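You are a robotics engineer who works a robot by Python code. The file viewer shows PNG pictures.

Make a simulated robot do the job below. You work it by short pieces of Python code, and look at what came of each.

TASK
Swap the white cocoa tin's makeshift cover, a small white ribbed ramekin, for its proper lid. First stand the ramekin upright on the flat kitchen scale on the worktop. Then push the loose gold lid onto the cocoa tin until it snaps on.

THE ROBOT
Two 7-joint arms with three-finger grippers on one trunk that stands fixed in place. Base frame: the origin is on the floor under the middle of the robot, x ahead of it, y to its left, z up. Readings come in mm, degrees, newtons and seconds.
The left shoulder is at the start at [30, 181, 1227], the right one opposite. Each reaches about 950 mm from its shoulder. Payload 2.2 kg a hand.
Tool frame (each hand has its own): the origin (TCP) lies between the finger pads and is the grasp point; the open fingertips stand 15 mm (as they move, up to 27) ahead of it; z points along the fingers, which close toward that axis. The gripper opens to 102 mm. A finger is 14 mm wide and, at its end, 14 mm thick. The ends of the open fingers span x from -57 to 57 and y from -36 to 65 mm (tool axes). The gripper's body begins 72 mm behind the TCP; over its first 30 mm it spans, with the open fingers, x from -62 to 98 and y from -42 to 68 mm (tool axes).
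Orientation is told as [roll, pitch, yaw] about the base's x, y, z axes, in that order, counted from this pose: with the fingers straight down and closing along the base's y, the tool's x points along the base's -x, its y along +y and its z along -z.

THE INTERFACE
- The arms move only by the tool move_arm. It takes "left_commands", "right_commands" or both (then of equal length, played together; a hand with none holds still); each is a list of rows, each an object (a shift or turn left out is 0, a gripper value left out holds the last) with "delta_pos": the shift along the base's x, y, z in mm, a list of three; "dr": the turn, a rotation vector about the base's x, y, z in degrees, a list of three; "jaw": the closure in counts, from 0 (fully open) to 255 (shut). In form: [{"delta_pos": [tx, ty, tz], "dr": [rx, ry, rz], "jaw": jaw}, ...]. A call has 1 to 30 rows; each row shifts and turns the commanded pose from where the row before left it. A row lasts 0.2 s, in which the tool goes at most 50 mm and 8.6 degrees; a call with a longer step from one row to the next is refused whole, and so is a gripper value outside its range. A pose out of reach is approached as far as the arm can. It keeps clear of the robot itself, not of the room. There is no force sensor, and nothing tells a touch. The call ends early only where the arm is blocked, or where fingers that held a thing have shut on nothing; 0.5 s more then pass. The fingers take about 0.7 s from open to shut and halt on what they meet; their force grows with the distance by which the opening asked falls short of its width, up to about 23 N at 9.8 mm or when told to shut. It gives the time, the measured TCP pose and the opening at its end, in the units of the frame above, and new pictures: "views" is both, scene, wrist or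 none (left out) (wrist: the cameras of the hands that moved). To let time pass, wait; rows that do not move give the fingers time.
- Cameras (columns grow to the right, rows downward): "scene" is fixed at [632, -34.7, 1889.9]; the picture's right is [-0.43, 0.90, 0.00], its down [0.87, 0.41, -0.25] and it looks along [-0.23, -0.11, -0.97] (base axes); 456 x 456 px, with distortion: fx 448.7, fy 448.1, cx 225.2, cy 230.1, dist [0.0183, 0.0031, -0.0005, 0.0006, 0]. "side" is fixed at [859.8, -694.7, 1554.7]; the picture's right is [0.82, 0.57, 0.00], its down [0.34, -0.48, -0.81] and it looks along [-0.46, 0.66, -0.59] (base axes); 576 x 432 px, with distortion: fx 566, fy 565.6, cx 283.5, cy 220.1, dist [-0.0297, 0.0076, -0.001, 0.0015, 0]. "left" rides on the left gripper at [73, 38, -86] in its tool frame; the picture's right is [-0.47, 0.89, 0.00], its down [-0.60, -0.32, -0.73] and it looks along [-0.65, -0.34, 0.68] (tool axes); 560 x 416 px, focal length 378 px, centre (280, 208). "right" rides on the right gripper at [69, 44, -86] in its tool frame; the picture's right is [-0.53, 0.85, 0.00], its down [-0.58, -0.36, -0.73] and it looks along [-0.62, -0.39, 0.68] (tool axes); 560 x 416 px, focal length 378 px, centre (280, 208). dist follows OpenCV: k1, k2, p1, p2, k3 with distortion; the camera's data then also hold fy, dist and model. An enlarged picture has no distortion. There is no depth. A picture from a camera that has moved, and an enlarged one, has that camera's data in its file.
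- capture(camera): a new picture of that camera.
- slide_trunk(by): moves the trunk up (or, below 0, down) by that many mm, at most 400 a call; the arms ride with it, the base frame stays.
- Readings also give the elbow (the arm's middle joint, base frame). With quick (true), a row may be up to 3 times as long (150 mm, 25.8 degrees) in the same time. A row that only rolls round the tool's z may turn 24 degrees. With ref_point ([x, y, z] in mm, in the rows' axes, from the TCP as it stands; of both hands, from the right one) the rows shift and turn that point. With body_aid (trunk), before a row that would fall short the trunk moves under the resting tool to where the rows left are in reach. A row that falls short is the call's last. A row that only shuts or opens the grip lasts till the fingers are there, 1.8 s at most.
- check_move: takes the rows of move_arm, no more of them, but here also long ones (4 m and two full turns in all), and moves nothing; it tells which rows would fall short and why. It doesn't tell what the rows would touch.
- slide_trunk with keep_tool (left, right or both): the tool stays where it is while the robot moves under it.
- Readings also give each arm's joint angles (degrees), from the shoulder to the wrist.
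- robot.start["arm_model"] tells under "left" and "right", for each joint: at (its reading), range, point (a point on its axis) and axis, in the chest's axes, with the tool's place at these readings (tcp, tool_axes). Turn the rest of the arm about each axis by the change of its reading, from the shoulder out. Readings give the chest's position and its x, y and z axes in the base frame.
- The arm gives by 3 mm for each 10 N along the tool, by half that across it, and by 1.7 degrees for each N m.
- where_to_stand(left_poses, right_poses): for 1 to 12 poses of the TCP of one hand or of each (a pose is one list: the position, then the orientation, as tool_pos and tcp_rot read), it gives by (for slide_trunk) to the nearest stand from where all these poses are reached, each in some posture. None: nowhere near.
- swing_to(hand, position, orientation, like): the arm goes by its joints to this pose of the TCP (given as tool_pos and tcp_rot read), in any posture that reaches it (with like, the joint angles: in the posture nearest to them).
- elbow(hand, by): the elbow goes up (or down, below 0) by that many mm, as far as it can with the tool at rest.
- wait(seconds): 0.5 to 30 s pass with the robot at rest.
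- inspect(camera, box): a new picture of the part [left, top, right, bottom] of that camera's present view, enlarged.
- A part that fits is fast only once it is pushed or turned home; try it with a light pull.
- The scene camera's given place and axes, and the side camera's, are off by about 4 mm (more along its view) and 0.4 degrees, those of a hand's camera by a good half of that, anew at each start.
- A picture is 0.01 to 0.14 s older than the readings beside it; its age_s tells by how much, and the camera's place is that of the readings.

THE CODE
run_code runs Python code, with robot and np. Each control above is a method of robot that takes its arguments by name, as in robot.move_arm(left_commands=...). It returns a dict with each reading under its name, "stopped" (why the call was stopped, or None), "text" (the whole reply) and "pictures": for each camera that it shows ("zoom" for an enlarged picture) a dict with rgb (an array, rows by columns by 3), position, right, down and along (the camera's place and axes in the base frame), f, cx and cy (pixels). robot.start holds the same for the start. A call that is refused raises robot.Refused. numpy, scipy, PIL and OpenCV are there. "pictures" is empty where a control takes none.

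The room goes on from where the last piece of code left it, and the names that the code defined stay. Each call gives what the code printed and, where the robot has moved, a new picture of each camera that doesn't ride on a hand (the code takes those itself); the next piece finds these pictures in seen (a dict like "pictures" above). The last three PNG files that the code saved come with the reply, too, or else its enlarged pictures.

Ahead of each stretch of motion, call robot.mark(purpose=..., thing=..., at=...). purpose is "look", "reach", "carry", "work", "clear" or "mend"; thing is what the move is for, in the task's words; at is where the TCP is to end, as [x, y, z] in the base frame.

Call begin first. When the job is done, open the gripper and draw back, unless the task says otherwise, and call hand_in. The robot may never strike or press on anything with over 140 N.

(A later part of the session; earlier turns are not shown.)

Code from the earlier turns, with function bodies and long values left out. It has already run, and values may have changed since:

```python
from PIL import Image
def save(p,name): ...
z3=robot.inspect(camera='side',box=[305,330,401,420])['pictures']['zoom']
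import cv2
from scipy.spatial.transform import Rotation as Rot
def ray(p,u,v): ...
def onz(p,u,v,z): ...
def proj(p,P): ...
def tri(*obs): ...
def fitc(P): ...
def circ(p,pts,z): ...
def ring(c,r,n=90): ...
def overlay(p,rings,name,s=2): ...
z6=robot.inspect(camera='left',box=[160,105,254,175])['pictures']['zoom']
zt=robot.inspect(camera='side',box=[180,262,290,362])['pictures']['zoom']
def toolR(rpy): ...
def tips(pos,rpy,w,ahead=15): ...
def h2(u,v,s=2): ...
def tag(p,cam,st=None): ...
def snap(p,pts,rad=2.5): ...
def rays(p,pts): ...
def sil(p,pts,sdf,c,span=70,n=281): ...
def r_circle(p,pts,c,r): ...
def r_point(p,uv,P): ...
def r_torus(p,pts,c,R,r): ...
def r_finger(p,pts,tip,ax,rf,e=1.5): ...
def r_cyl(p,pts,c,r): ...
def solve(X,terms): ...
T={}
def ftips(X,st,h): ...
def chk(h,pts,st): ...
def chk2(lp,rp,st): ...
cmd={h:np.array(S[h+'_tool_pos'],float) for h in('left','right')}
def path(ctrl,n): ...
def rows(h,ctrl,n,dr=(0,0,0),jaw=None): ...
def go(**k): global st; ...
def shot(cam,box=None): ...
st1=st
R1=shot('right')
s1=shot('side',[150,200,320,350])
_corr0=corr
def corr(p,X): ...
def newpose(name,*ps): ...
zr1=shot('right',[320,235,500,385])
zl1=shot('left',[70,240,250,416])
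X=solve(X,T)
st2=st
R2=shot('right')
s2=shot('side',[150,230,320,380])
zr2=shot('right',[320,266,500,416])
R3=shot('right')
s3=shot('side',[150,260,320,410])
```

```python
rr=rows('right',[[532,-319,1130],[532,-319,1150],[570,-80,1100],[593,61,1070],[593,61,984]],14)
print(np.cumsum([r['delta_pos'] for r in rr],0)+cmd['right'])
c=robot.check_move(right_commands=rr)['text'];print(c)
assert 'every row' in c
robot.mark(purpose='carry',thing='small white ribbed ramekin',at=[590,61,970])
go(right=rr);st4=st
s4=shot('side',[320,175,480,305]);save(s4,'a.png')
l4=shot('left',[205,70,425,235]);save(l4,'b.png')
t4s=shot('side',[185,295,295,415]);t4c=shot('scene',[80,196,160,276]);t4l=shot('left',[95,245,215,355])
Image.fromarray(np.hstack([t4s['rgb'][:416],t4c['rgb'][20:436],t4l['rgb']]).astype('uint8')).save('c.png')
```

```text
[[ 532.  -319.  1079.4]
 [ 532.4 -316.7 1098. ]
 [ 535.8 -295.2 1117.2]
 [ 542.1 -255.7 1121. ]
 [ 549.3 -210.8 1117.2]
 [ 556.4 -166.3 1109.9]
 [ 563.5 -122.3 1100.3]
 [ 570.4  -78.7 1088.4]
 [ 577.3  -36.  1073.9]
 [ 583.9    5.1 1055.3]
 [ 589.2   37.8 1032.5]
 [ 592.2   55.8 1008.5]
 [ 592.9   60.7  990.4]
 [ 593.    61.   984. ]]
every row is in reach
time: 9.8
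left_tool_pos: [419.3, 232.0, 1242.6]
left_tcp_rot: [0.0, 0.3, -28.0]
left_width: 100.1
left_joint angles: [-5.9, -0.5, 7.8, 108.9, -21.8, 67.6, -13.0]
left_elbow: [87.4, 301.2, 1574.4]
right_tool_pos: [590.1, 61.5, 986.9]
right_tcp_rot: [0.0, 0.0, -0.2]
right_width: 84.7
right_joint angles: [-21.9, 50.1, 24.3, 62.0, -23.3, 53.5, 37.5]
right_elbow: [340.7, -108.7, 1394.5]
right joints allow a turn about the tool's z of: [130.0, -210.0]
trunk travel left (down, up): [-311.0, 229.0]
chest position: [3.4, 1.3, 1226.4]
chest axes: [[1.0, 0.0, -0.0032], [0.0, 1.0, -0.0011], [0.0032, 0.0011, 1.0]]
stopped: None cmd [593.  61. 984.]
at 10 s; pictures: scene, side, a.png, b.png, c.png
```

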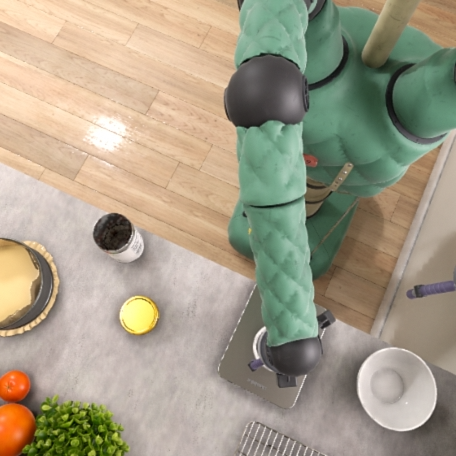

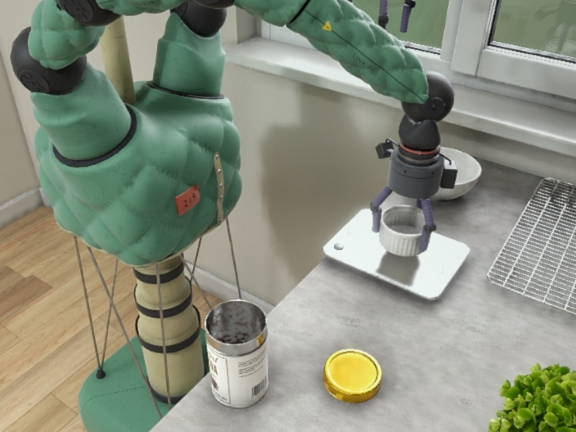

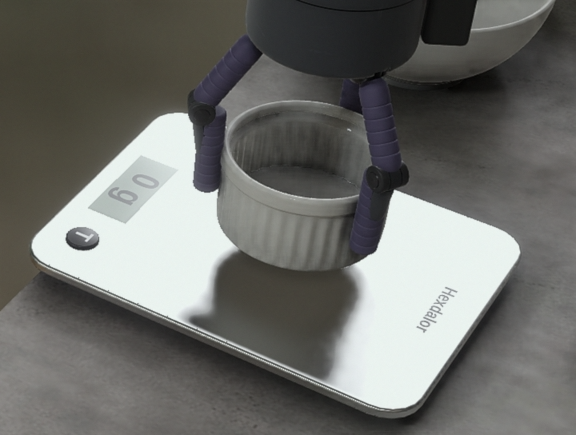

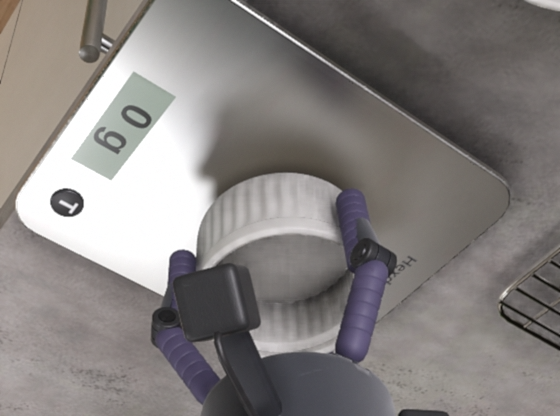

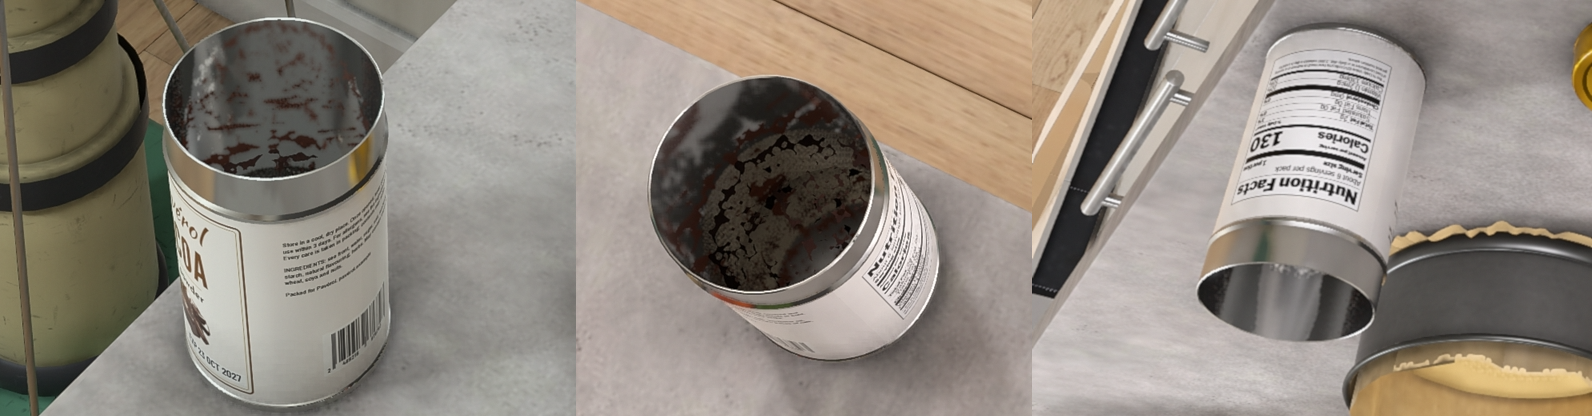

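```python
newpose('p4l',t4l,l4)
rs=snap(t4s,[(163,105),(180,60),(225,28),(275,18),(330,28),(368,57),(384,95),(365,143),(325,168),(275,178),(220,170),(180,145)],3)
rc=snap(t4c,[(u-576,v+20) for u,v in[(649,190),(660,140),(700,93),(765,75),(825,95),(862,133),(877,180),(865,232),(820,277),(762,293),(700,272),(662,233)]],3)
rl=snap(t4l,[(u-1032,v) for u,v in[(1197,291),(1215,269),(1270,261),(1330,272),(1365,293),(1376,312),(1355,334),(1300,341),(1240,328),(1208,309)]],3)
X['rim']=np.array([529,-318,1036,38.5])
for j,(p,q) in enumerate([(t4s,rs),(t4c,rc),(t4l,rl)]):
    T[f'rim{j}']=lambda X,p=p,q=q:r_circle(corr(p,X),q,X['rim'][:3],X['rim'][3])/.6
T['plumb']=lambda X:(X['rim'][:2]-X['tinb'][:2])/.4
for k,uv in dict(d1=(175,96),d2=(112,181),d3=(134,71)).items():
    T[k+'l']=lambda X,k=k,uv=uv:r_point(corr(l4,X),uv,X[k])/.6
newpose('p2',R2,zr2)
for k,uv in dict(s1=(244,151),s2=(125,218),s3=(216,396)).items():
    T[k+'c']=lambda X,k=k,uv=uv:r_point(corr(zr2,X),uv,X[k])/.6
q=snap(R2,[h2(*x) for x in[(262,265),(241,340),(255,420),(310,497),(400,547),(500,570),(640,563),(740,530),(810,475),(850,405),(861,340),(845,265)]])
T['ram_R2']=lambda X,q=q:r_torus(corr(R2,X),q,X['ram'][:3],X['ram'][3],3)/.5
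for j,(i,uv) in enumerate([(2,(313,424)),(1,(685,632))]):
    T[f'tipc{j}']=lambda X,i=i,uv=uv:r_point(corr(s2,X),h2(*uv),ftips(X,st2,'right')[i]+X['p2'][:3])/.5
X=solve(X,T)
tp=np.array(st['right_tool_pos'])
overlay(corr(s4,X),[ring(tp+[0,0,6],44.7),ring(tp+[0,0,-41],41)],'o1.png')
overlay(corr(t4s,X),[ring(X['rim'][:3],X['rim'][3]),ring(X['rim'][:3]-[0,0,20],X['rim'][3])],'o2.png')
R4=shot('right');save(R4,'a.png')
```

```text
scene [-2.13, 2.62, -6.15, 0.37, -0.23, -0.08] +- [1.7, 1.8, 1.3, 0.1, 0.1, 0.1]
side [2.5, 0.03, -0.58, 0.36, -0.23, 0.15] +- [1.6, 0.9, 1.7, 0.1, 0.1, 0.1]
left [-0.4, 2.28, 2.28, 0.1, 0.15, -0.25] +- [0.3, 0.2, 1.0, 0.1, 0.1, 0.1]
right [-1.27, 0.54, 1.29, -0.05, -0.11, -0.03] +- [0.3, 0.3, 1.0, 0.1, 0.1, 0.1]
fg [102.42, 14.07, 6.85] +- [0.4, 1.0, 0.1]
lid [651.16, -219.02, 928.36, 34.7] +- [0.6, 0.5, 1.2, 0.2]
ram [529.24, -318.66, 1080.75, 41.55] +- [0.4, 0.4, 1.1, 0.2]
tinb [528.87, -318.12, 910.54, 39.45] +- [0.6, 0.5, 2.0, 0.5]
s1 [880.98, -377.45, 954.15] +- [1.1, 0.8, 1.6]
s2 [929.15, -452.03, 948.57] +- [1.8, 1.2, 1.8]
s3 [1024.43, -453.77, 1004.68] +- [2.2, 1.3, 1.8]
d1 [506.13, 90.78, 929.09] +- [0.7, 0.7, 1.3]
d2 [506.8, 30.88, 929.09] +- [0.7, 0.7, 1.3]
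d3 [483.26, 90.86, 928.84] +- [0.8, 0.7, 1.3]
tx [670.84, 61.58, 929.0] +- [1.0, 0.9, 1.3]
p1 [-0.5, 0.51, -0.91, -0.07, 0.02, -0.04] +- [0.4, 0.4, 0.4, 0.1, 0.1, 0.1]
p4l [0.74, 0.24, 0.03, 0.04, -0.11, 0.05] +- [0.6, 0.6, 0.6, 0.1, 0.1, 0.1]
rim [528.88, -318.04, 1035.08, 37.9] +- [0.5, 0.4, 1.1, 0.1]
p2 [0.11, 1.25, -0.05, 0.04, -0.01, 0.13] +- [0.4, 0.4, 0.4, 0.1, 0.1, 0.1]
{'pr_scene': 0.8, 'pr_side': 0.5, 'pr_left': 0.8, 'pr_right': 0.4, 'pr_fg': 1.0, 's1': 0.2, 's2': 0.2, 's3': 0.3, 'd1': 0.4, 'd2': 0.3, 'd3': 1.2, 'tx': 0.4, 'tip0': 0.6, 'tip1': 0.4, 'tip2': 0.3, 'tip3': 0.4, 'tip4': 0.7, 'tip5': 0.6, 'tip6': 0.2, 'tip7': 0.4, 'tip8': 0.1, 'tip9': 0.5, 'fs0': 1.0, 'fs1': 0.8, 'fs2': 1.4, 'fs3': 0.7, 'fs4': 0.6, 'fs5': 0.6, 'lid0': 0.7, 'lid1': 0.6, 'lid2': 0.8, 'ram0': 0.4, 'ram1': 0.4, 'ram2': 0.7, 'ram3': 0.6, 'tinb0': 0.7, 'tinb1': 0.5, 'flat': 0.2, 'pr_p1': 0.9, 'ram_R1': 0.9, 'tipb0': 1.3, 'tipb1': 1.8, 'tipb2': 1.8, 's1b': 0.3, 's2b': 0.4, 's3b': 0.2, 'pr_p4l': 0.7, 'rim0': 0.4, 'rim1': 0.7, 'rim2': 0.6, 'plumb': 0.1, 'd1l': 0.4, 'd2l': 0.2, 'd3l': 0.6, 'pr_p2': 1.0, 's1c': 0.4, 's2c': 0.3, 's3c': 0.2, 'ram_R2': 0.6, 'tipc0': 0.5, 'tipc1': 1.0}
at 10 s; pictures: o1.png, o2.png, a.png
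```

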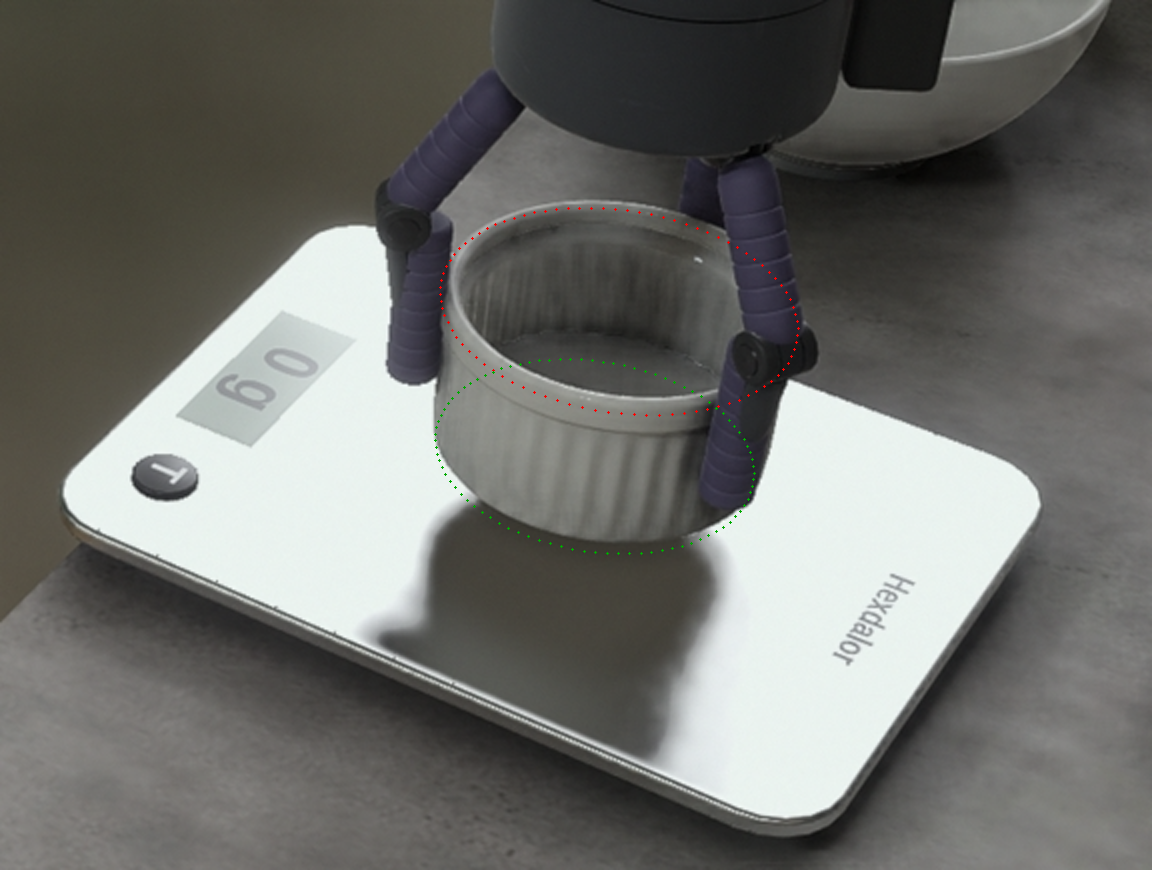

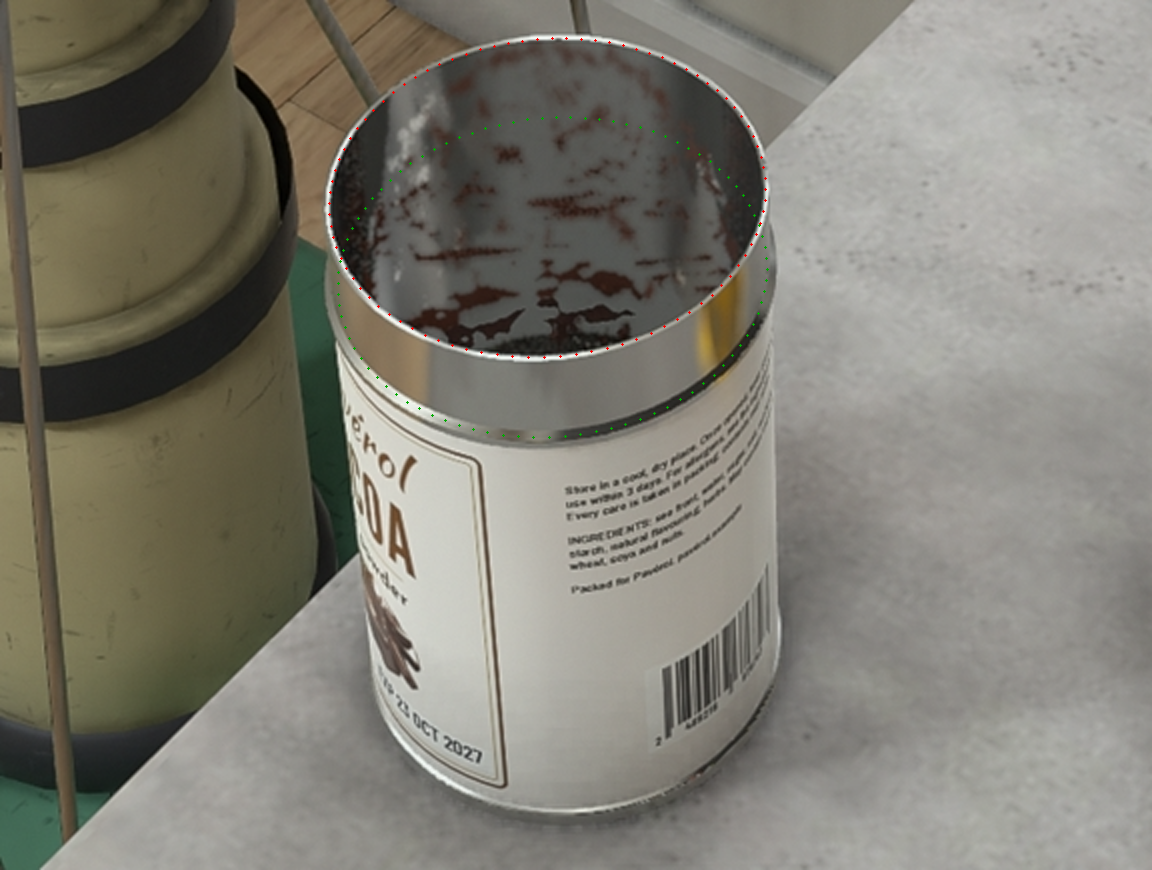

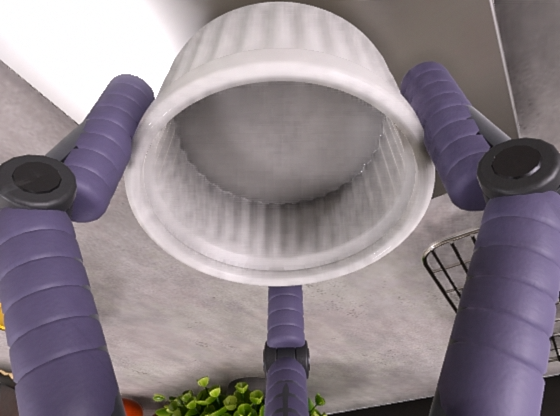

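```python
go(right=rows('right',[[593,61,966]],3))
s5=shot('side',[320,175,480,305]);save(s5,'a.png')
```

```text
time: 11.0
left_tool_pos: [419.2, 232.1, 1242.6]
left_tcp_rot: [0.0, 0.3, -28.0]
left_width: 100.1
left_joint angles: [-5.9, -0.5, 7.8, 108.9, -21.8, 67.5, -13.0]
left_elbow: [87.4, 301.2, 1574.4]
right_tool_pos: [590.7, 60.6, 970.0]
right_tcp_rot: [0.0, 0.0, -0.2]
right_width: 84.7
right_joint angles: [-21.3, 51.6, 24.8, 61.4, -23.9, 52.0, 37.8]
right_elbow: [344.1, -108.3, 1386.4]
right joints allow a turn about the tool's z of: [130.0, -210.0]
trunk travel left (down, up): [-311.0, 229.0]
chest position: [3.4, 1.3, 1226.4]
chest axes: [[1.0, 0.0, -0.0032], [0.0, 1.0, -0.0011], [0.0032, 0.0011, 1.0]]
stopped: None cmd [593.  61. 966.]
at 11 s; pictures: scene, side, a.png
```

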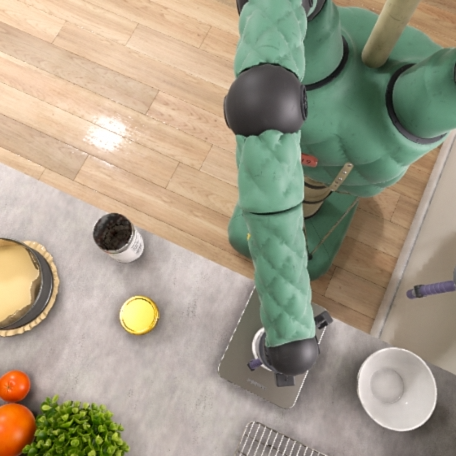

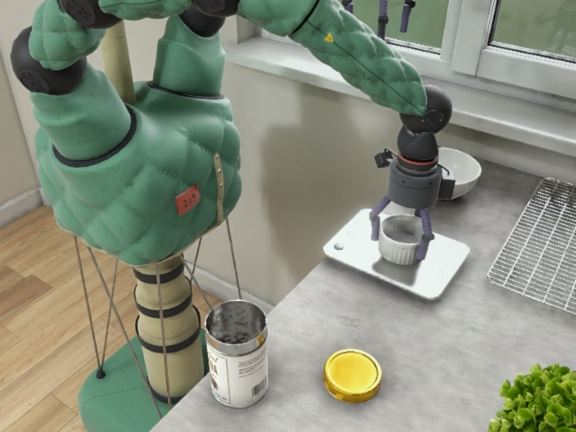

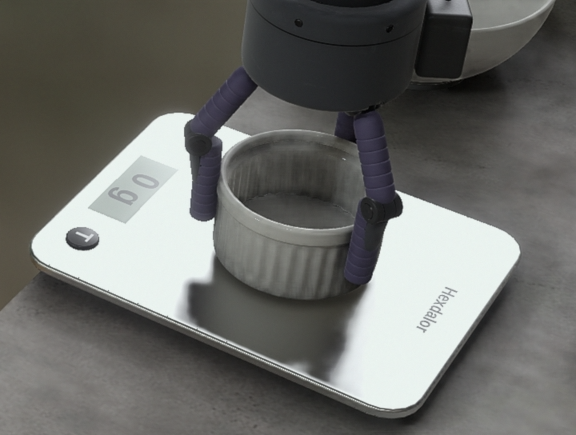

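```python
l5=shot('left',[205,70,425,235]);l5['pose']='p4l'
def shift(a,b,box,pad=45):
    g=lambda p:cv2.cvtColor(np.array(p['rgb']).astype('uint8'),cv2.COLOR_RGB2GRAY).astype('float32')
    A,B=g(a),g(b);x0,y0,x1,y1=box;X0,Y0=max(0,x0-pad),max(0,y0-pad)
    r=cv2.matchTemplate(B[Y0:y1+pad,X0:x1+pad],A[y0:y1,x0:x1],cv2.TM_CCOEFF_NORMED)
    j,i=np.unravel_index(r.argmax(),r.shape)
    sub=lambda a,b,c:.5*(a-c)/(a-2*b+c)
    return np.array([X0+i-x0+sub(*r[j,i-1:i+2]),Y0+j-y0+sub(*r[j-1:j+2,i])]),r.max()
ds,c1=shift(s4,s5,(215,140,350,225));dl,c2=shift(l4,l5,(215,170,340,260))
print(ds,c1,dl,c2)
P=np.array(st4['right_tool_pos']);a=corr(s4,X);b=corr(l4,X)
print('moved',tri((a,*(proj(a,P)[0]+ds)),(b,*(proj(b,P)[0]+dl)))[0]-P)
overlay(corr(s5,X),[ring([590.7,61,929+45.7],44.55),ring([590.7,61,929],39)],'o1.png')
overlay(corr(l5,X),[ring([590.7,61,929+45.7],44.55),ring([590.7,61,929],39)],'o2.png')
overlay(corr(zt,X),[ring(X['ram'][:3],44.55),ring([*X['ram'][:2],1035.1],39)],'o3.png')
```

```text
[-3.9 30.1] 0.97562313 [ -2.9 -22.1] 0.8667309
moved [  0.9  -1.5 -18. ]
at 11 s; pictures: o1.png, o2.png, o3.png
```

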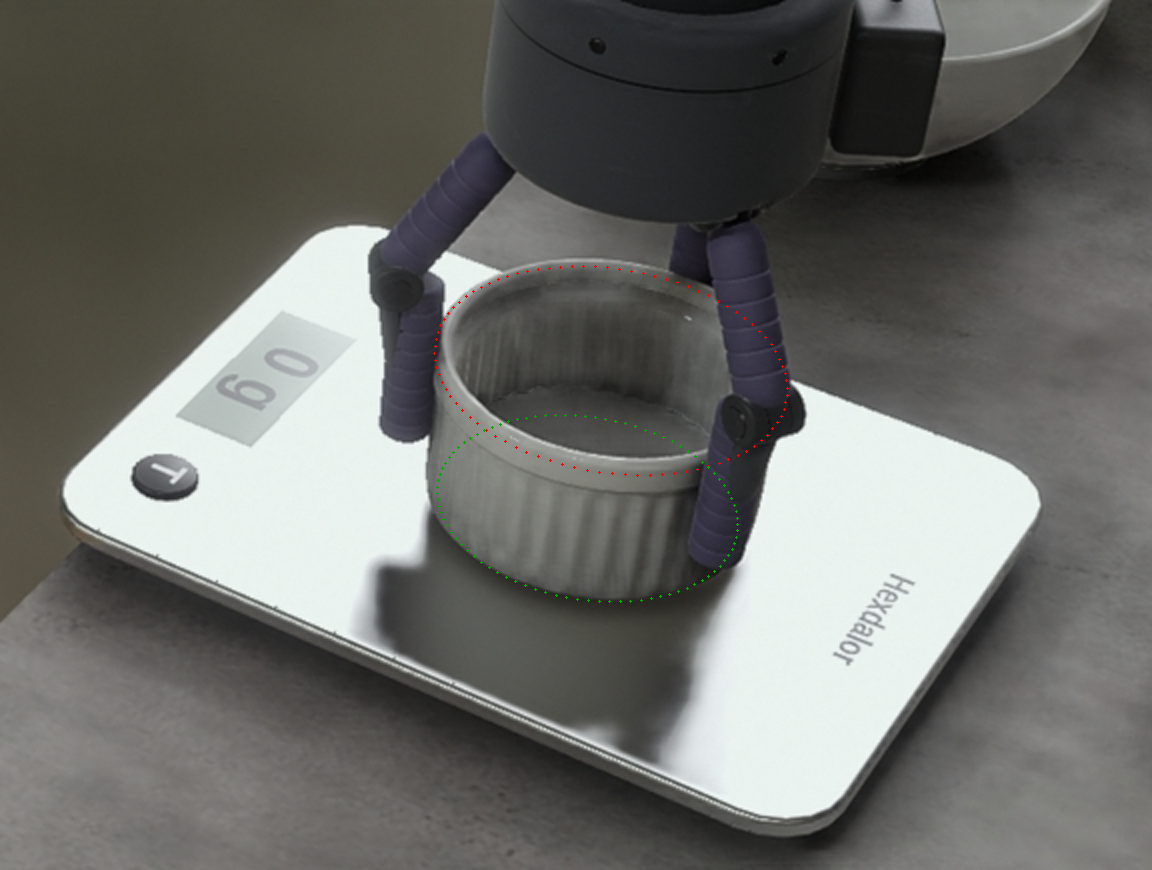

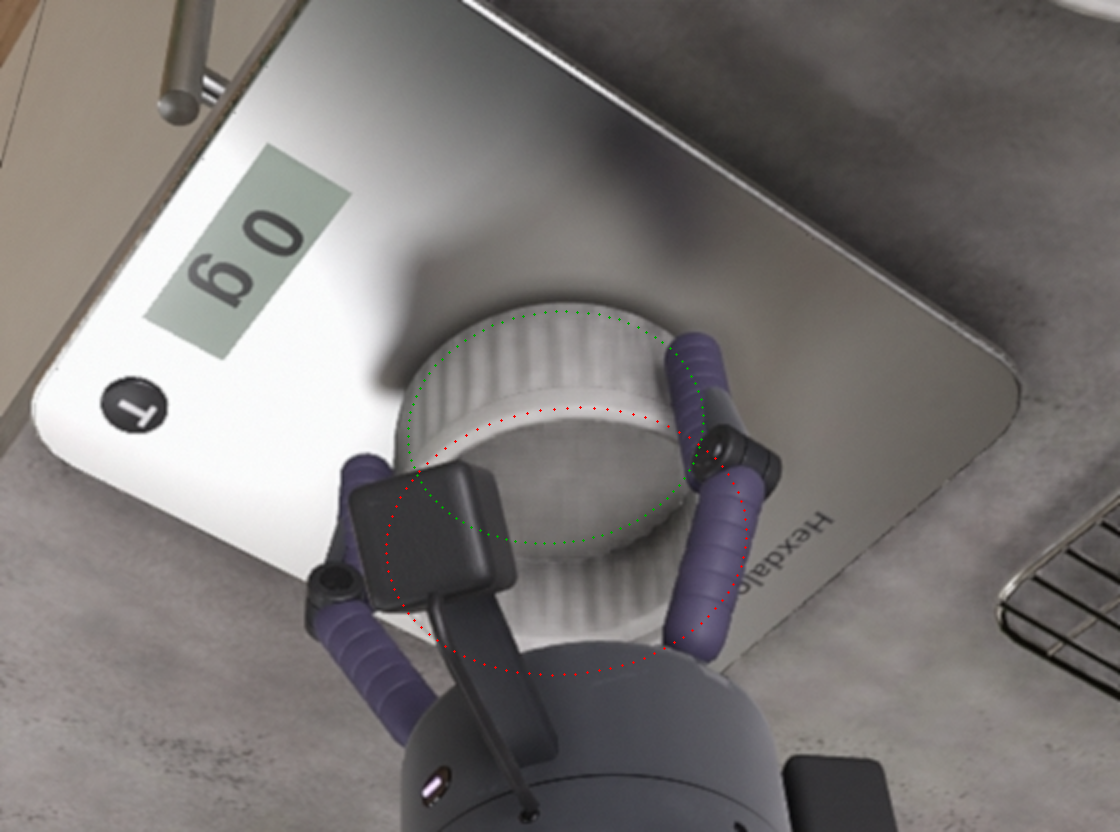

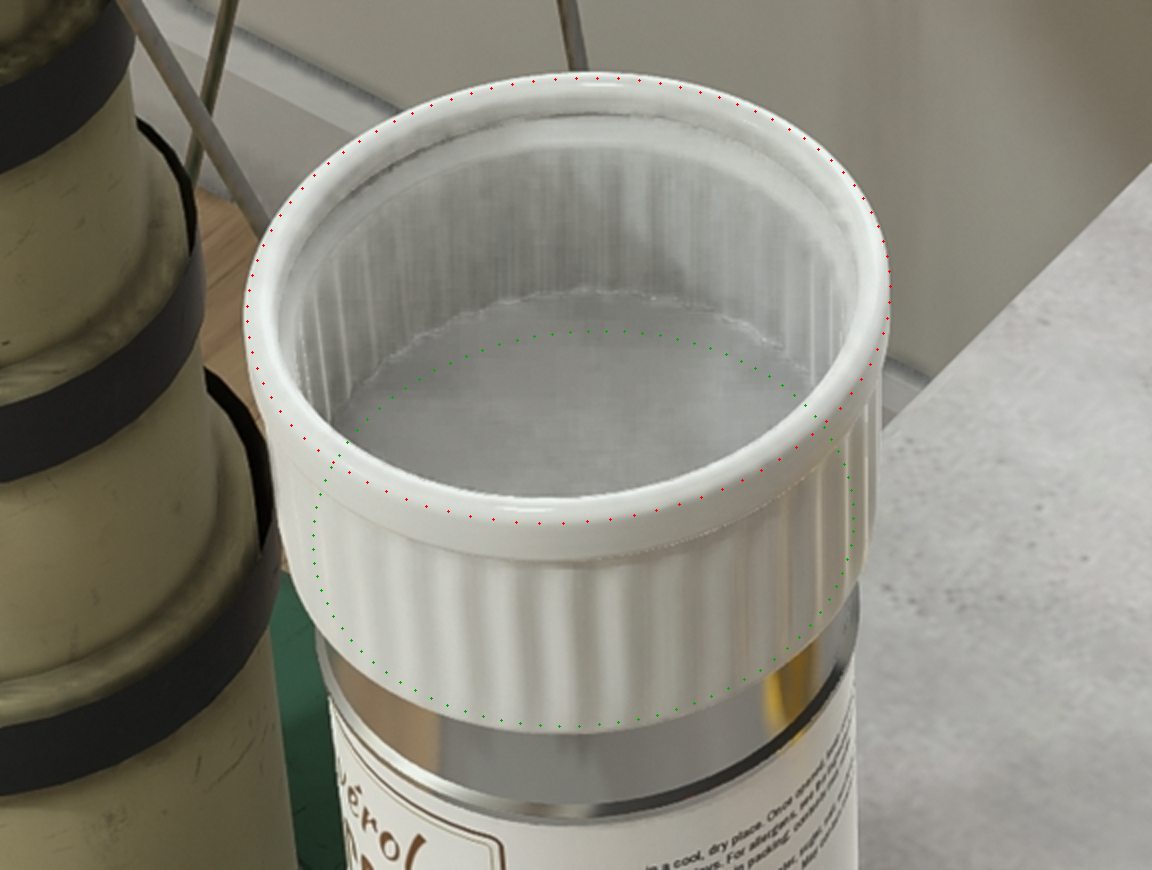

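```python
go(right=[{'delta_pos':[0,0,-1.8]}])
s6=shot('side',[320,175,480,305]);save(s6,'a.png')
robot.mark(purpose='clear',thing='small white ribbed ramekin',at=[590,61,968])
go(right=[{'jaw':0}])
assert st['right_width']>97
rr=rows('right',[[593,61,1040],[593,61,1080],[600,30,1030],[653.7,-219.6,1020],[653.7,-219.6,1000],[653.7,-219.6,934]],13)
print(np.cumsum([r['delta_pos'] for r in rr],0)+cmd['right'])
print(robot.check_move(right_commands=rr)['text'])
save(shot('right'),'b.png');save(shot('side',[320,175,480,305]),'c.png')
```

```text
time: 11.5
left_tool_pos: [419.3, 232.1, 1242.6]
left_tcp_rot: [0.0, 0.3, -28.0]
left_width: 100.1
left_joint angles: [-5.9, -0.5, 7.8, 108.9, -21.8, 67.5, -13.0]
left_elbow: [87.4, 301.2, 1574.4]
right_tool_pos: [590.0, 62.2, 967.2]
right_tcp_rot: [0.0, 0.0, -0.2]
right_width: 84.7
right_joint angles: [-21.3, 51.7, 24.9, 61.4, -23.9, 51.9, 37.9]
right_elbow: [344.4, -109.6, 1382.6]
right joints allow a turn about the tool's z of: [130.0, -210.0]
trunk travel left (down, up): [-311.0, 229.0]
chest position: [3.4, 1.4, 1226.4]
chest axes: [[1.0, 0.0, -0.0032], [0.0, 1.0, -0.0011], [0.0032, 0.0011, 1.0]]
stopped: None cmd [593.   61.  964.2]
time: 12.4
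left_tool_pos: [419.2, 232.1, 1242.6]
left_tcp_rot: [0.0, 0.3, -28.0]
left_width: 100.1
left_joint angles: [-5.9, -0.4, 7.8, 108.9, -21.8, 67.5, -13.0]
left_elbow: [87.4, 301.2, 1574.4]
right_tool_pos: [591.7, 61.9, 966.6]
right_tcp_rot: [0.0, 0.1, -0.2]
right_width: 99.8
right_joint angles: [-21.2, 52.0, 24.8, 61.2, -23.9, 52.0, 37.8]
right_elbow: [345.8, -109.1, 1382.9]
right joints allow a turn about the tool's z of: [130.0, -210.0]
trunk travel left (down, up): [-311.0, 229.0]
chest position: [3.3, 1.3, 1226.4]
chest axes: [[1.0, 0.0, -0.0031], [0.0, 1.0, -0.0011], [0.0031, 0.0011, 1.0]]
stopped: None cmd [593.   61.  964.2]
[[ 593.    61.   970.5]
 [ 593.    60.8  989.1]
 [ 593.7   57.9 1018.7]
 [ 599.7   30.1 1041.5]
 [ 608.6  -10.8 1040.1]
 [ 617.4  -51.4 1033.9]
 [ 626.1  -91.6 1025.8]
 [ 634.7 -131.5 1016. ]
 [ 643.1 -170.5 1003.3]
 [ 650.3 -203.8  984.2]
 [ 653.4 -218.1  958.8]
 [ 653.7 -219.6  940.3]
 [ 653.7 -219.6  934. ]]
every row is in reach
at 12 s; pictures: scene, side, a.png, b.png, c.png
```

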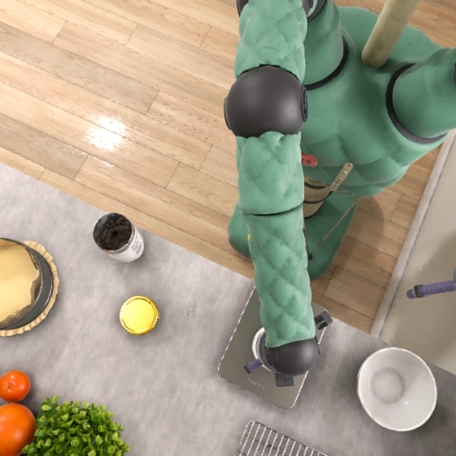

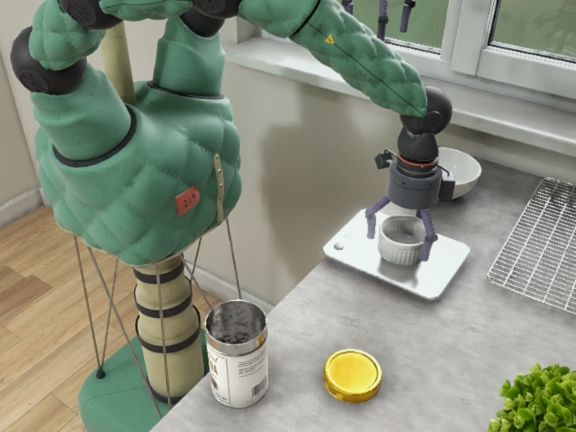

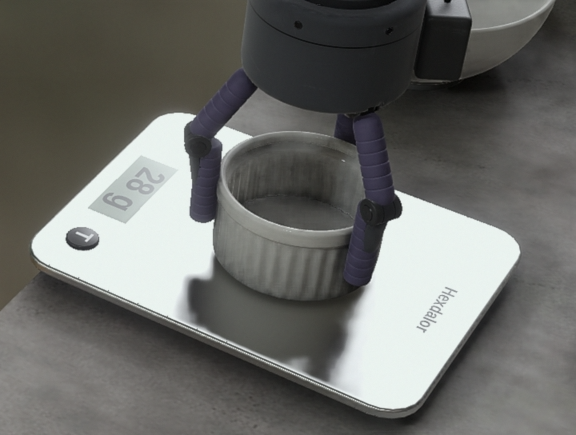

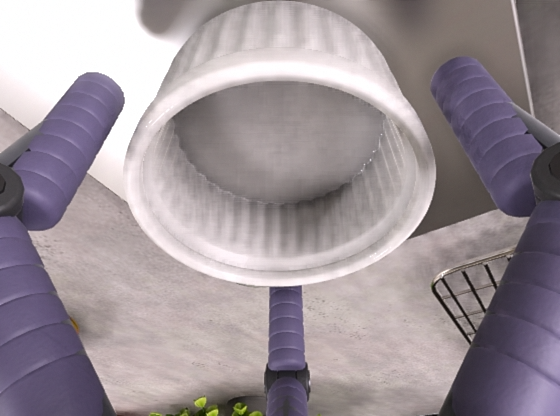

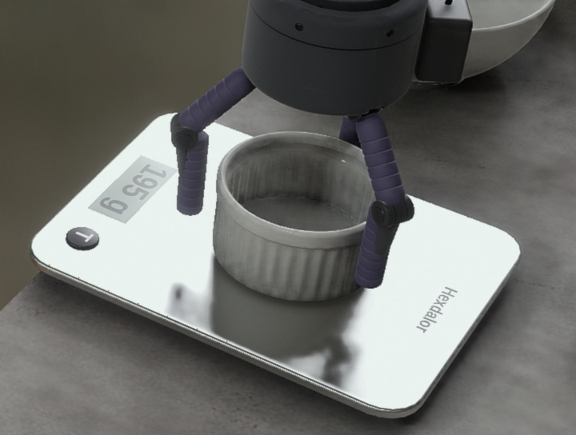

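```python
robot.mark(purpose='reach',thing='loose gold lid',at=[651,-219,936])
go(right=rr);st7=st
R7=shot('right');overlay(corr(R7,X),[ring(X['lid'][:3],X['lid'][3]),ring(X['lid'][:3]-[0,0,18],40.3)],'o1.png')
s7=shot('side',[280,300,430,420]);overlay(corr(s7,X),[ring(t,7,24) for t in ftips(X,st,'right')]+[ring(X['lid'][:3],X['lid'][3])],'o2.png')
l7=shot('left',[190,230,300,320]);overlay(corr(l7,X),[ring(t,7,24) for t in ftips(X,st,'right')]+[ring(X['lid'][:3],X['lid'][3])],'o3.png')
```

```text
time: 16.2
left_tool_pos: [418.3, 228.9, 1243.8]
left_tcp_rot: [0.0, 0.3, -28.0]
left_width: 100.1
left_joint angles: [-5.9, -0.5, 7.8, 108.9, -21.8, 67.5, -13.0]
left_elbow: [87.4, 301.2, 1574.4]
right_tool_pos: [651.5, -217.9, 937.3]
right_tcp_rot: [0.0, 0.1, -0.2]
right_width: 99.8
right_joint angles: [5.1, 49.1, 21.1, 59.6, -25.9, 51.3, 11.5]
right_elbow: [359.4, -259.9, 1358.8]
right joints allow a turn about the tool's z of: [160.0, -180.0]
trunk travel left (down, up): [-311.0, 229.0]
chest position: [3.3, 0.7, 1226.9]
chest axes: [[1.0, 0.0, -0.0032], [0.0, 1.0, -0.0001], [0.0032, 0.0001, 1.0]]
stopped: None cmd [ 653.7 -219.6  934. ]
at 16 s; pictures: scene, side, o1.png, o2.png, o3.png
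```

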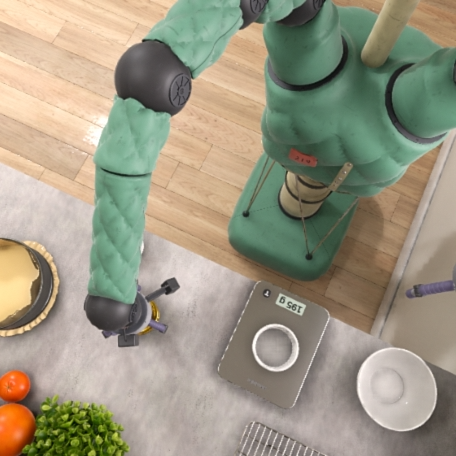

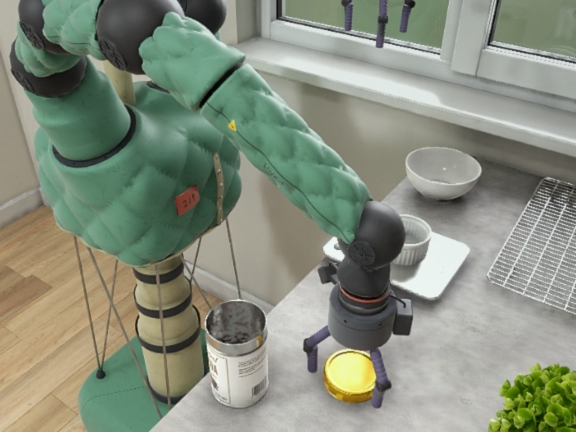

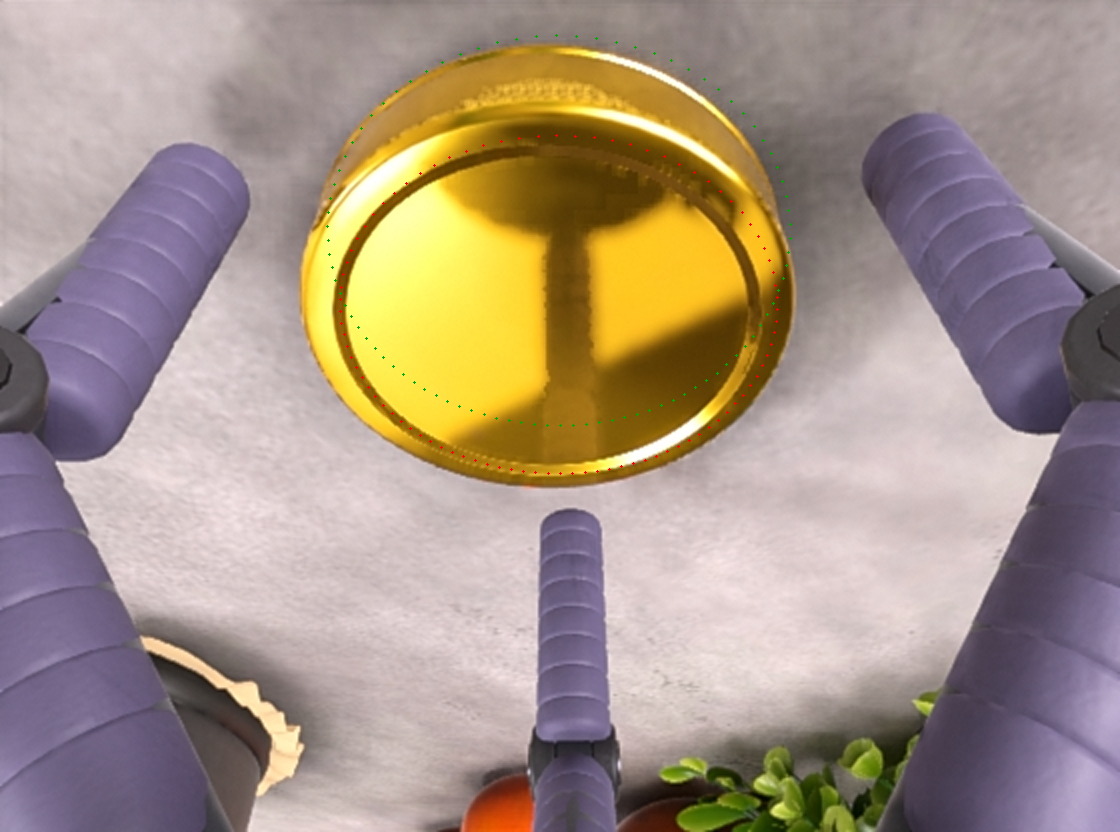

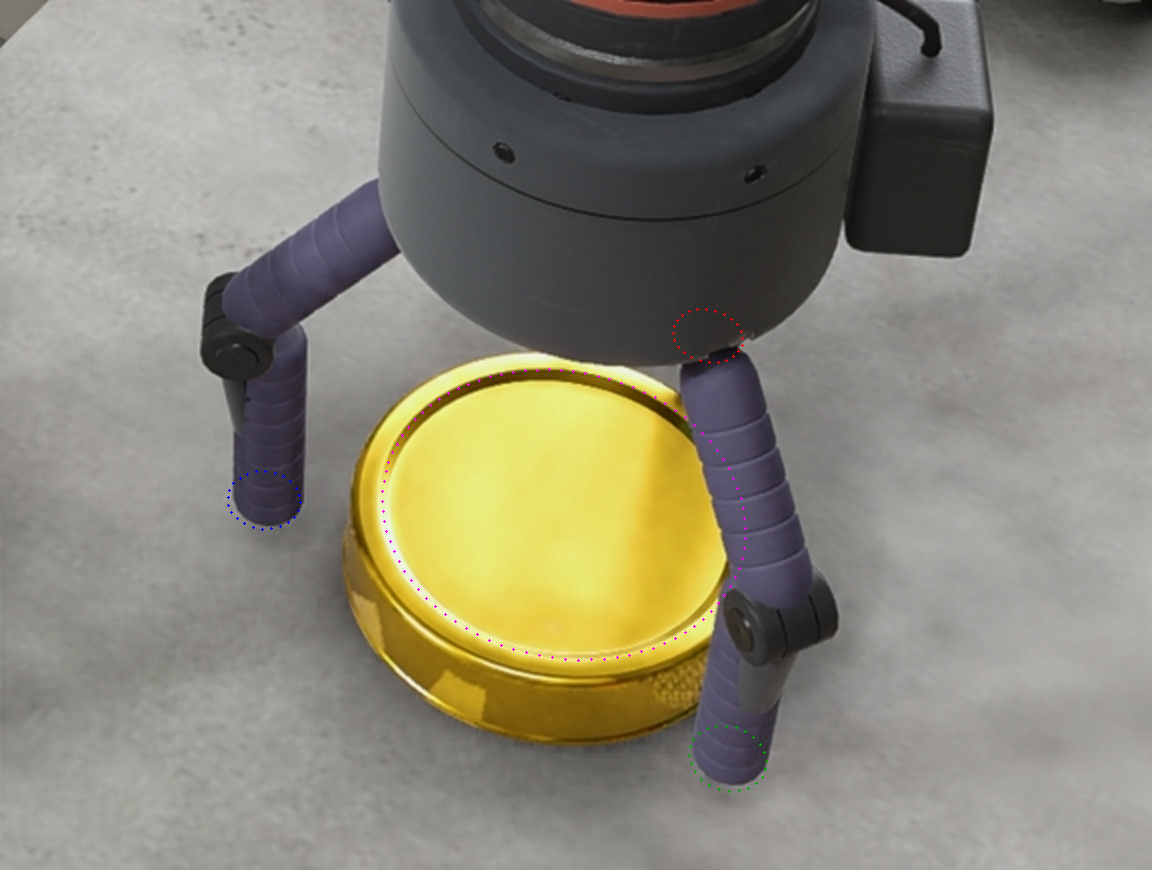

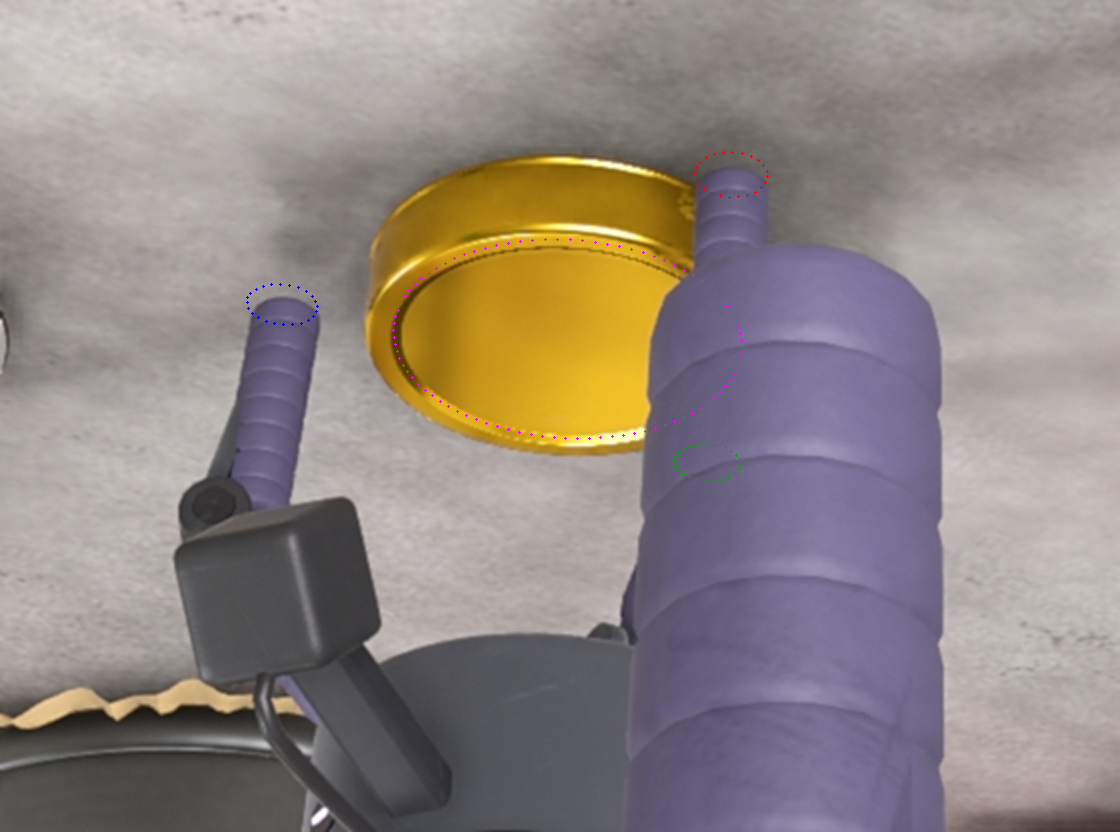

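```python
newpose('p7',R7)
q=snap(R7,[h2(*x) for x in[(333,300),(352,235),(405,182),(480,149),(690,180),(742,232),(762,300),(345,358),(400,428)]],1.5)
T['lid_R7']=lambda X,q=q:r_circle(corr(R7,X),q,X['lid'][:3],X['lid'][3])/.5
for j,(i,uv) in enumerate([(2,(268,498)),(1,(730,754))]):
    T[f'tipd{j}']=lambda X,i=i,uv=uv:r_point(corr(s7,X),h2(*uv),ftips(X,st7,'right')[i]+X['p7'][:3])/.6
X['lidb']=np.array([910.3,40.3])
for j,(p,pts) in enumerate([(R7,[(345,153),(400,95),(470,57),(545,45),(620,56),(690,91),(750,155)]),(z3,[(300,533),(350,605),(450,673),(600,707),(720,680),(810,610)]),(z6,[(225,228),(300,157),(480,98),(650,120),(800,210),(900,345)])]):
    q=snap(p,[h2(*x) for x in pts],1.5)
    T[f'lidb{j}']=lambda X,p=p,q=q:r_circle(corr(p,X),q,np.r_[X['lid'][:2],X['lidb'][0]],X['lidb'][1])/.6
X=solve(X,T)
print('lid from hand',X['lid'][:3]-st['right_tool_pos']-X['p7'][:3])
```

```text
scene [-1.94, 3.23, -6.5, 0.31, -0.22, -0.09] +- [1.6, 1.7, 1.3, 0.1, 0.1, 0.1]
side [2.73, 0.14, -0.28, 0.33, -0.22, 0.16] +- [1.5, 0.9, 1.5, 0.1, 0.1, 0.1]
left [-0.35, 2.42, 2.31, 0.17, 0.15, -0.24] +- [0.3, 0.2, 1.0, 0.1, 0.1, 0.1]
right [-1.11, 0.69, 1.19, -0.03, -0.15, -0.02] +- [0.3, 0.3, 1.0, 0.1, 0.1, 0.1]
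fg [102.54, 14.09, 6.85] +- [0.3, 1.0, 0.1]
lid [651.0, -219.58, 928.34, 34.58] +- [0.4, 0.4, 1.1, 0.2]
ram [529.26, -318.77, 1080.87, 41.59] +- [0.3, 0.3, 1.1, 0.2]
tinb [528.88, -318.37, 910.53, 39.38] +- [0.5, 0.5, 1.9, 0.5]
s1 [880.7, -377.6, 954.83] +- [1.0, 0.8, 1.5]
s2 [928.75, -452.13, 949.36] +- [1.7, 1.2, 1.7]
s3 [1024.04, -453.9, 1005.45] +- [2.1, 1.2, 1.7]
d1 [506.14, 90.45, 929.0] +- [0.7, 0.7, 1.3]
d2 [506.82, 30.56, 929.02] +- [0.6, 0.6, 1.3]
d3 [483.28, 90.53, 928.74] +- [0.7, 0.7, 1.3]
tx [670.84, 61.2, 928.92] +- [0.9, 0.9, 1.3]
p1 [-0.5, 0.39, -0.84, -0.07, 0.01, -0.04] +- [0.3, 0.3, 0.4, 0.1, 0.1, 0.1]
p4l [0.85, 0.18, -0.06, 0.07, -0.11, 0.06] +- [0.6, 0.6, 0.6, 0.1, 0.1, 0.1]
rim [528.9, -318.27, 1035.24, 37.9] +- [0.4, 0.4, 1.1, 0.1]
p2 [0.13, 1.12, -0.0, 0.03, -0.02, 0.13] +- [0.4, 0.4, 0.4, 0.1, 0.1, 0.1]
p7 [-0.08, 1.13, -0.21, 0.01, 0.0, -0.0] +- [0.4, 0.4, 0.5, 0.1, 0.1, 0.1]
lidb [910.29, 40.13] +- [1.4, 0.4]
{'pr_scene': 0.8, 'pr_side': 0.5, 'pr_left': 0.8, 'pr_right': 0.4, 'pr_fg': 1.0, 's1': 0.2, 's2': 0.3, 's3': 0.3, 'd1': 0.5, 'd2': 0.4, 'd3': 1.2, 'tx': 0.4, 'tip0': 0.6, 'tip1': 0.4, 'tip2': 0.3, 'tip3': 0.4, 'tip4': 0.8, 'tip5': 0.6, 'tip6': 0.2, 'tip7': 0.6, 'tip8': 0.2, 'tip9': 0.6, 'fs0': 1.0, 'fs1': 0.8, 'fs2': 1.4, 'fs3': 0.7, 'fs4': 0.6, 'fs5': 0.6, 'lid0': 0.7, 'lid1': 0.7, 'lid2': 0.9, 'ram0': 0.4, 'ram1': 0.4, 'ram2': 0.7, 'ram3': 0.5, 'tinb0': 0.8, 'tinb1': 0.4, 'flat': 0.2, 'pr_p1': 0.8, 'ram_R1': 0.9, 'tipb0': 1.3, 'tipb1': 1.8, 'tipb2': 1.7, 's1b': 0.3, 's2b': 0.4, 's3b': 0.2, 'pr_p4l': 0.8, 'rim0': 0.4, 'rim1': 0.7, 'rim2': 0.6, 'plumb': 0.2, 'd1l': 0.4, 'd2l': 0.3, 'd3l': 0.5, 'pr_p2': 0.9, 's1c': 0.3, 's2c': 0.3, 's3c': 0.2, 'ram_R2': 0.6, 'tipc0': 0.5, 'tipc1': 1.0, 'pr_p7': 0.8, 'lid_R7': 0.6, 'tipd0': 0.6, 'tipd1': 0.1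, 'lidb0': 0.4, 'lidb1': 0.7, 'lidb2': 0.4}
lid from hand [-0.4 -2.8 -8.7]
at 16 s; pictures: none, as the robot has not moved
```

```python
go(right=[{'delta_pos':[-0.4,-2.7,-2],'dr':[0,-0.1,0]},{'jaw':255}]);st8=st
R8=shot('right');overlay(corr(R8,X),[ring(X['lid'][:3],X['lid'][3]),ring(X['lid'][:3]-[0,0,18],40.1)],'o1.png')
s8=shot('side',[280,300,430,420]);overlay(corr(s8,X),[ring(t,7,24) for t in tips(st['right_tool_pos'],st['right_tcp_rot'],79,21)]+[ring(X['lid'][:3],X['lid'][3])],'o2.png')
l8=shot('left',[190,230,300,320]);overlay(corr(l8,X),[],'o3.png')
```

```text
time: 18.3
left_tool_pos: [418.2, 229.0, 1243.8]
left_tcp_rot: [0.0, 0.3, -28.0]
left_width: 100.1
left_joint angles: [-5.9, -0.5, 7.8, 108.9, -21.8, 67.5, -13.0]
left_elbow: [87.4, 301.2, 1574.4]
right_tool_pos: [651.1, -221.1, 935.1]
right_tcp_rot: [0.2, -0.1, -0.1]
right_width: 81.0
right_joint angles: [5.4, 49.1, 21.2, 59.6, -25.8, 50.8, 11.2]
right_elbow: [358.5, -261.4, 1355.6]
right joints allow a turn about the tool's z of: [160.0, -180.0]
trunk travel left (down, up): [-311.0, 229.0]
chest position: [3.1, 0.7, 1226.9]
chest axes: [[1.0, 0.0, -0.0031], [0.0, 1.0, -0.0002], [0.0031, 0.0002, 1.0]]
stopped: None cmd [ 653.3 -222.3  932. ]
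at 18 s; pictures: scene, side, o1.png, o2.png, o3.png
```

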